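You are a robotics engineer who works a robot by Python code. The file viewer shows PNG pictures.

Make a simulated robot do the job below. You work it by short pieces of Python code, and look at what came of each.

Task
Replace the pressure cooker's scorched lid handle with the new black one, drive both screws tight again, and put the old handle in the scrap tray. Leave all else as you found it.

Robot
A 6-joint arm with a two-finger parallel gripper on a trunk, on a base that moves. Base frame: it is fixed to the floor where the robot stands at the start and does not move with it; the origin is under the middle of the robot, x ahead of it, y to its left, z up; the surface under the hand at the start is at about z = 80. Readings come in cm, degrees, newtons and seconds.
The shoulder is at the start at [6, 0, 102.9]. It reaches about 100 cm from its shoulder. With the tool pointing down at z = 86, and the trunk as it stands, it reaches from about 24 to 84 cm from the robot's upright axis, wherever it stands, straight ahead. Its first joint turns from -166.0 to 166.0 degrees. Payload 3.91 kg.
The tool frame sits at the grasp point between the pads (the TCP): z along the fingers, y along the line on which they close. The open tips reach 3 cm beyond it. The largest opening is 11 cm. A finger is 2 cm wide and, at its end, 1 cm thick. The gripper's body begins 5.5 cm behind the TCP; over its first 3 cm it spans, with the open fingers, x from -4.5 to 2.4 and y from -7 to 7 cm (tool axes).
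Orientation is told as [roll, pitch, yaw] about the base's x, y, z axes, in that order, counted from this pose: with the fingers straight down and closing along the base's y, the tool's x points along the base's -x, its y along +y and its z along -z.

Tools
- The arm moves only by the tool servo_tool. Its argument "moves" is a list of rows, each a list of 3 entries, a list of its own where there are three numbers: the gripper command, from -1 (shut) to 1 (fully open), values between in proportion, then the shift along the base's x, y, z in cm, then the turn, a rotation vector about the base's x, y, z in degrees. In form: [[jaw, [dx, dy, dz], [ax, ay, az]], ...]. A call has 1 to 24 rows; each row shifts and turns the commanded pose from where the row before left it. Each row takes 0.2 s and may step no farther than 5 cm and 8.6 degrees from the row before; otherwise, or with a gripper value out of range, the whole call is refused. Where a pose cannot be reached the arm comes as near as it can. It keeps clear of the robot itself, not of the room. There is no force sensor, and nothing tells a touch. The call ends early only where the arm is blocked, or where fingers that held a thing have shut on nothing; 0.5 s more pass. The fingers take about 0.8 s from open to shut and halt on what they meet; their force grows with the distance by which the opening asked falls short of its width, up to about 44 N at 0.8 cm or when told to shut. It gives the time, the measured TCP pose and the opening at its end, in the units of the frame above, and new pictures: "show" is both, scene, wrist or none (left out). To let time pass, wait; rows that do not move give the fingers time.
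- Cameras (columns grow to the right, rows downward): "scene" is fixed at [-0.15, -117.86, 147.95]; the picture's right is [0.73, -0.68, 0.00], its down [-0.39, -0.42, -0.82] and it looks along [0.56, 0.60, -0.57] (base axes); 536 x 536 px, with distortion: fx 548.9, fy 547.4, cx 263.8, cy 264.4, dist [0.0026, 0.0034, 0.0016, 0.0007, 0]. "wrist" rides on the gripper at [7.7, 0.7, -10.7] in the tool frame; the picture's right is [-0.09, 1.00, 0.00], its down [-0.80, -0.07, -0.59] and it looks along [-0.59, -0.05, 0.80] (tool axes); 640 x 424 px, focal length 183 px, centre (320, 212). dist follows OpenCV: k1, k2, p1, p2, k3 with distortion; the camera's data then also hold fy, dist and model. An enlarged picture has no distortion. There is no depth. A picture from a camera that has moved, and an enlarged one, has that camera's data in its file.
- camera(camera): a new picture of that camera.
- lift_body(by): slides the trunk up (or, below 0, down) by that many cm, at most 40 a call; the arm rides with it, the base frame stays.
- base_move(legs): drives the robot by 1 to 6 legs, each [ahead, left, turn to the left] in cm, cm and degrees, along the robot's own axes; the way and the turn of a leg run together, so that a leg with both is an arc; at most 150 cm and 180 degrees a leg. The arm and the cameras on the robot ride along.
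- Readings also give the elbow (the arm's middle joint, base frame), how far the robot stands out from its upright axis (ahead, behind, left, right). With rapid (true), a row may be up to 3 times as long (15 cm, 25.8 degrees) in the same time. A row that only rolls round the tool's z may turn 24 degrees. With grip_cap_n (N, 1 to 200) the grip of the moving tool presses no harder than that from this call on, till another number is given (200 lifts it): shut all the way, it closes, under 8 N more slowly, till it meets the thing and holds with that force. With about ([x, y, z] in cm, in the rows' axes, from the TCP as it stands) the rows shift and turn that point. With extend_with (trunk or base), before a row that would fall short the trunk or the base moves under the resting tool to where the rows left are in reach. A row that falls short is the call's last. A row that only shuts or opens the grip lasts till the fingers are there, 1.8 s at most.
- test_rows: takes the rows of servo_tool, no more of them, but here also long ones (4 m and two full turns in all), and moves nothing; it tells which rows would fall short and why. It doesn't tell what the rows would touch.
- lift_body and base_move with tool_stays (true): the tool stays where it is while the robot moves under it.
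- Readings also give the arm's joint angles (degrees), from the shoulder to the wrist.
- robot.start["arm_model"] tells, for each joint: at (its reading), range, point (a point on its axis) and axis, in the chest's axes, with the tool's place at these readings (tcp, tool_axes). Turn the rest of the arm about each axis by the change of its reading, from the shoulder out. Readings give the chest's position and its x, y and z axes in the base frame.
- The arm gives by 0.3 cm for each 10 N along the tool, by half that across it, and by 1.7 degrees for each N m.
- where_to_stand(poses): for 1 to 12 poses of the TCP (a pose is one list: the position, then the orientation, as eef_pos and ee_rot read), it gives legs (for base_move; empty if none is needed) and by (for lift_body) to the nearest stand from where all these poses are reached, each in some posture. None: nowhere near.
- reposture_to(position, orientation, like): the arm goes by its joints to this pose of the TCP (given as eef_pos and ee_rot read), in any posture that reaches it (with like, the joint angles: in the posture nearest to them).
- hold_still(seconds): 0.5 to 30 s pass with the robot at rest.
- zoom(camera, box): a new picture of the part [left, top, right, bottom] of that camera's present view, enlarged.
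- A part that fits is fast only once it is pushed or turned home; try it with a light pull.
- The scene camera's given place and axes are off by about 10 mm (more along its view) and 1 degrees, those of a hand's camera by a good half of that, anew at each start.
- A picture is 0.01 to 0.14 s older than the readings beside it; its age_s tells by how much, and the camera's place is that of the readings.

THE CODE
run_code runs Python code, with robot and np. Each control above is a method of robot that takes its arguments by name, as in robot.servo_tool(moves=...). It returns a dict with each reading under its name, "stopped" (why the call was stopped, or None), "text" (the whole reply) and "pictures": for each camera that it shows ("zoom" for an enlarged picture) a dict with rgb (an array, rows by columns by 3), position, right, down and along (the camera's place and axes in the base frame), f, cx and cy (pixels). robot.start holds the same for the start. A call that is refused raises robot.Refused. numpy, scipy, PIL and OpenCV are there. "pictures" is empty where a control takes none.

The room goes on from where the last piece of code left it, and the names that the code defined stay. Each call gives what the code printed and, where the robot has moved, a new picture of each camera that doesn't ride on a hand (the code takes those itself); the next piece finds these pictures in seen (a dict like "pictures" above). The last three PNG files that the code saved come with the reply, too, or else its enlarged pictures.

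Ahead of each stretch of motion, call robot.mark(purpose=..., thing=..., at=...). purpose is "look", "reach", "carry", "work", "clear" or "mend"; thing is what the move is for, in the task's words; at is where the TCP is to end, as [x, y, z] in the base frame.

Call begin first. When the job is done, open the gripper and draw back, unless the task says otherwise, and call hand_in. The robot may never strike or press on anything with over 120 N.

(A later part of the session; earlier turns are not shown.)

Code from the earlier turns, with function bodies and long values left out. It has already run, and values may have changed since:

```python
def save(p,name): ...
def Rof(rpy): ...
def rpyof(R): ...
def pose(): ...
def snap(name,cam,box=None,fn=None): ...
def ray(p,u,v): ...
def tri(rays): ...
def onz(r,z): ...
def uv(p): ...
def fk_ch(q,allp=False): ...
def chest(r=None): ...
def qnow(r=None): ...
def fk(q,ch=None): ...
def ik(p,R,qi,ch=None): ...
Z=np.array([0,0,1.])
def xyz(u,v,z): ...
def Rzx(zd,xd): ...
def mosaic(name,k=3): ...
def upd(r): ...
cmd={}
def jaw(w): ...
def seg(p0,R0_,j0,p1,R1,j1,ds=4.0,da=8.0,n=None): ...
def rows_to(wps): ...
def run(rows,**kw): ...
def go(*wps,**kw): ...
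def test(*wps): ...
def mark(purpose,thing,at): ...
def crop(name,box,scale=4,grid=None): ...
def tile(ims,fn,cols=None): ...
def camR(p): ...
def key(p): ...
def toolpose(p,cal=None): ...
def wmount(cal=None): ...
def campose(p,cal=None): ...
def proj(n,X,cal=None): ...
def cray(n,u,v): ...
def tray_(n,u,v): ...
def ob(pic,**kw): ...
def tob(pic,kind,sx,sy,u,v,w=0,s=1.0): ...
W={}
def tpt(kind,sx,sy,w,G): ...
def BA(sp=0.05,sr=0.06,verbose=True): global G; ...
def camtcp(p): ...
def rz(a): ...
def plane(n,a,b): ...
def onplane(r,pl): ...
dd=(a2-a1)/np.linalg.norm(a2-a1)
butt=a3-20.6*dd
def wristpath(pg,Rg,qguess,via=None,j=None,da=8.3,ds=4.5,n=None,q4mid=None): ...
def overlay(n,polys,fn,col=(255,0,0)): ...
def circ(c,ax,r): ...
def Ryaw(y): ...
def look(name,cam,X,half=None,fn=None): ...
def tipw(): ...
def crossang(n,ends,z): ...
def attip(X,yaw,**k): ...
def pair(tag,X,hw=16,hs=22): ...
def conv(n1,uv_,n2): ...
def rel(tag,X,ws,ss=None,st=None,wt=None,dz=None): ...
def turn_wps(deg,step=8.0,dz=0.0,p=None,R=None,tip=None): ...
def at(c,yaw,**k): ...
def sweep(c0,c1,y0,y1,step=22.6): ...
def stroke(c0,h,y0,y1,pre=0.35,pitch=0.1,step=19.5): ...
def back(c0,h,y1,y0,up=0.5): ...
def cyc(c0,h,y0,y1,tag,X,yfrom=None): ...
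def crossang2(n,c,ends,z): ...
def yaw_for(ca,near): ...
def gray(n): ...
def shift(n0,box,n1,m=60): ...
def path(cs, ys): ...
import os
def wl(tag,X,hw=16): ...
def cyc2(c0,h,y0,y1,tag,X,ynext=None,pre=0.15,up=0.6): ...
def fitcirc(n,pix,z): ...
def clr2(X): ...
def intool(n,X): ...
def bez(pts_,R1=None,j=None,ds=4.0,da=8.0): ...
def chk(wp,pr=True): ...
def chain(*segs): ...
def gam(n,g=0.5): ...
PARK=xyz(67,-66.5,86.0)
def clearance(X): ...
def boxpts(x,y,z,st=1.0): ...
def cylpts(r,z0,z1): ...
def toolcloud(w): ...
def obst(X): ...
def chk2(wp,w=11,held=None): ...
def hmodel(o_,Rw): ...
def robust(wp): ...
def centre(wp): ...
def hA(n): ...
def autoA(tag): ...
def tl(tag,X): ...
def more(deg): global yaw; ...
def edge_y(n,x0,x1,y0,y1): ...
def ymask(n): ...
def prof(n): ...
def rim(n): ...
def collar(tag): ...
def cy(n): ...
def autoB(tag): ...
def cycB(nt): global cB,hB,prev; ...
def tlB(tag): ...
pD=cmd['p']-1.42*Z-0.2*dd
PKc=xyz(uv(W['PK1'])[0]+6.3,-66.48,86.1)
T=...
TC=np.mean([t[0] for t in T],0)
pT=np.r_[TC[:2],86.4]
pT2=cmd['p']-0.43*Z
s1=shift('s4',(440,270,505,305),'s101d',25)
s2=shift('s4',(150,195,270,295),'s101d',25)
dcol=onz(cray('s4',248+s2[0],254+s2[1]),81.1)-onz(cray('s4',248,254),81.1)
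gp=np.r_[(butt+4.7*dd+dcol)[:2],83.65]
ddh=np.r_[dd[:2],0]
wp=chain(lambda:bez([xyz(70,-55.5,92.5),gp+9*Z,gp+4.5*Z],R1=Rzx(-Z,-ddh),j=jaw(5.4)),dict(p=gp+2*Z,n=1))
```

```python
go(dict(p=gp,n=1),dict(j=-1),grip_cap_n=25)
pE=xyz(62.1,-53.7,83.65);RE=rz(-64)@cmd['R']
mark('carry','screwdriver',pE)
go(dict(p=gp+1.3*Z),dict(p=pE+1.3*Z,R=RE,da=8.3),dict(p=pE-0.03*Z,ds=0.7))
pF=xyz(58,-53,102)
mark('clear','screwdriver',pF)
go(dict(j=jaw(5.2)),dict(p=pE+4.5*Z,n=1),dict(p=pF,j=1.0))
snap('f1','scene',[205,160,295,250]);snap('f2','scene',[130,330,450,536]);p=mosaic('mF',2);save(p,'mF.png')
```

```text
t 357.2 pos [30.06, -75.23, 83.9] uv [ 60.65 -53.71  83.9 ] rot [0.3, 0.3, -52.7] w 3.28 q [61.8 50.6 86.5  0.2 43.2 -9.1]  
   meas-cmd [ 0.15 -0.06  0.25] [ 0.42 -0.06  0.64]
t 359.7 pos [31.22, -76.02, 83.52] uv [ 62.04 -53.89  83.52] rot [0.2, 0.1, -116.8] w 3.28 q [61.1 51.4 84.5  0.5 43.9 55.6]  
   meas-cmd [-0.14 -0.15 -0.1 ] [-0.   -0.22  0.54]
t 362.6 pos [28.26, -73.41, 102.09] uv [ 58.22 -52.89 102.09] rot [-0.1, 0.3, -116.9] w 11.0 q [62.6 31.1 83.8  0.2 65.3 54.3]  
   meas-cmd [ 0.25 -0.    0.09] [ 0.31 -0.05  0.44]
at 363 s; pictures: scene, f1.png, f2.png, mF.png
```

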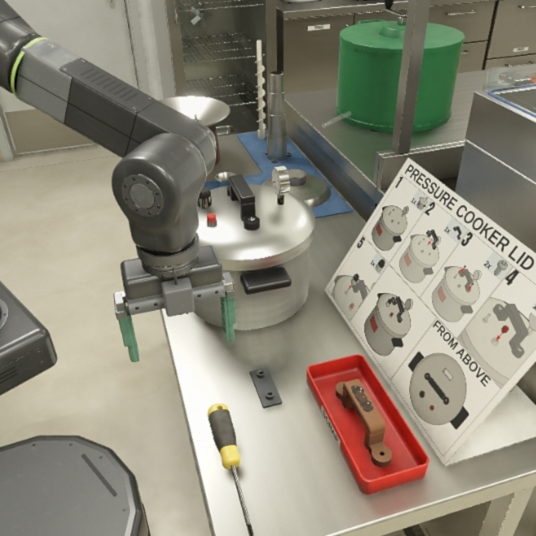

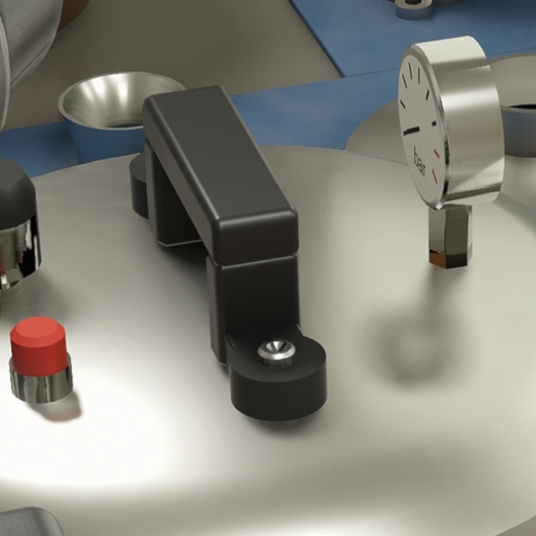

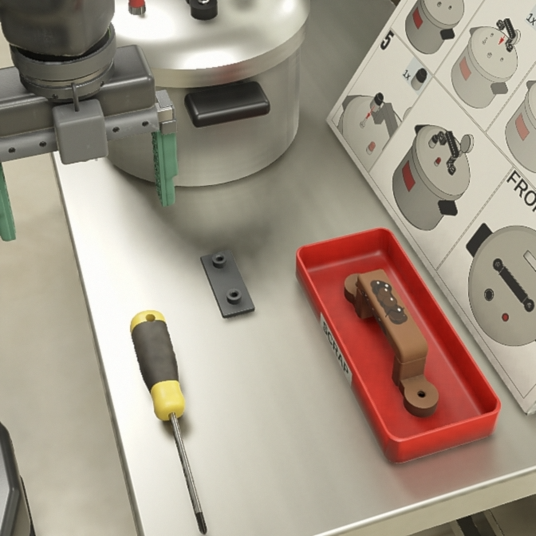

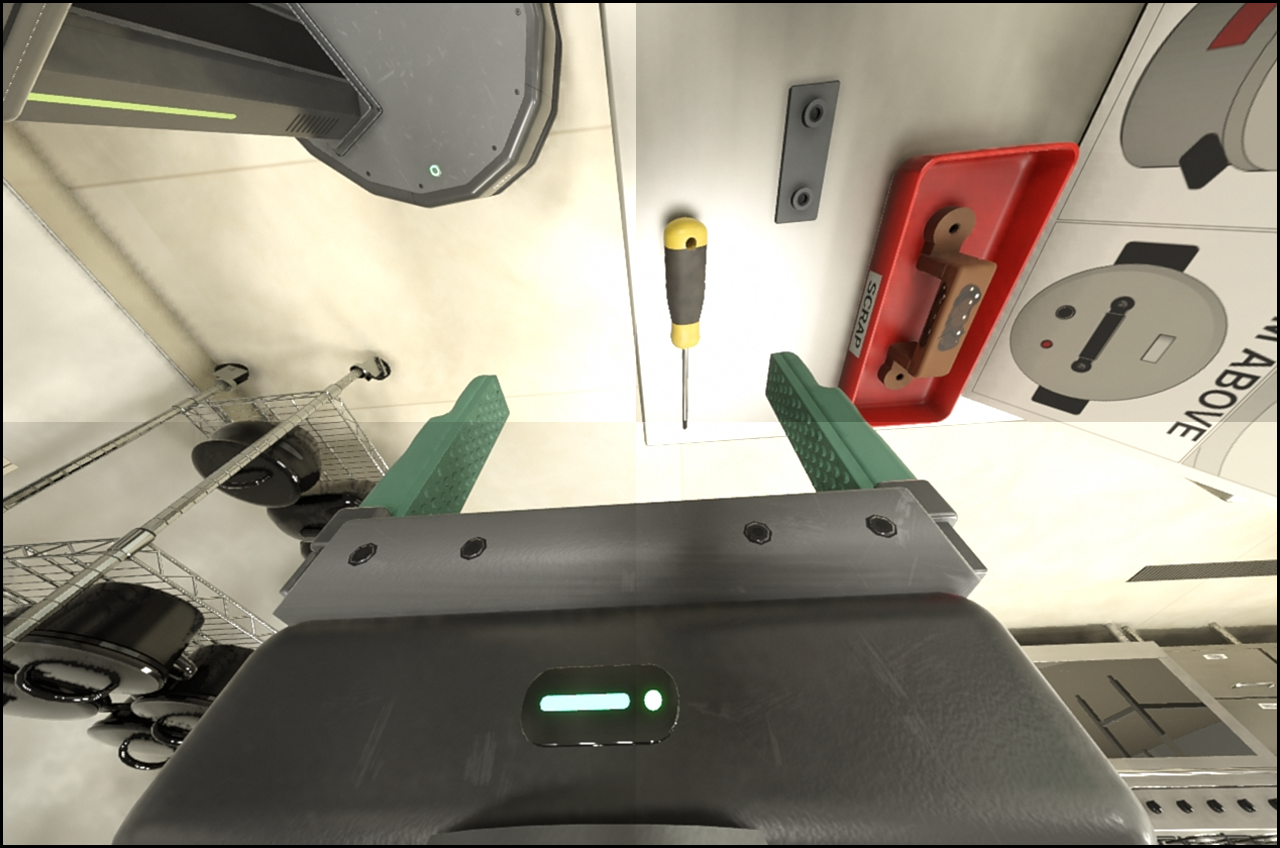

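Request:
hand_in()

```text
Handed in.
```

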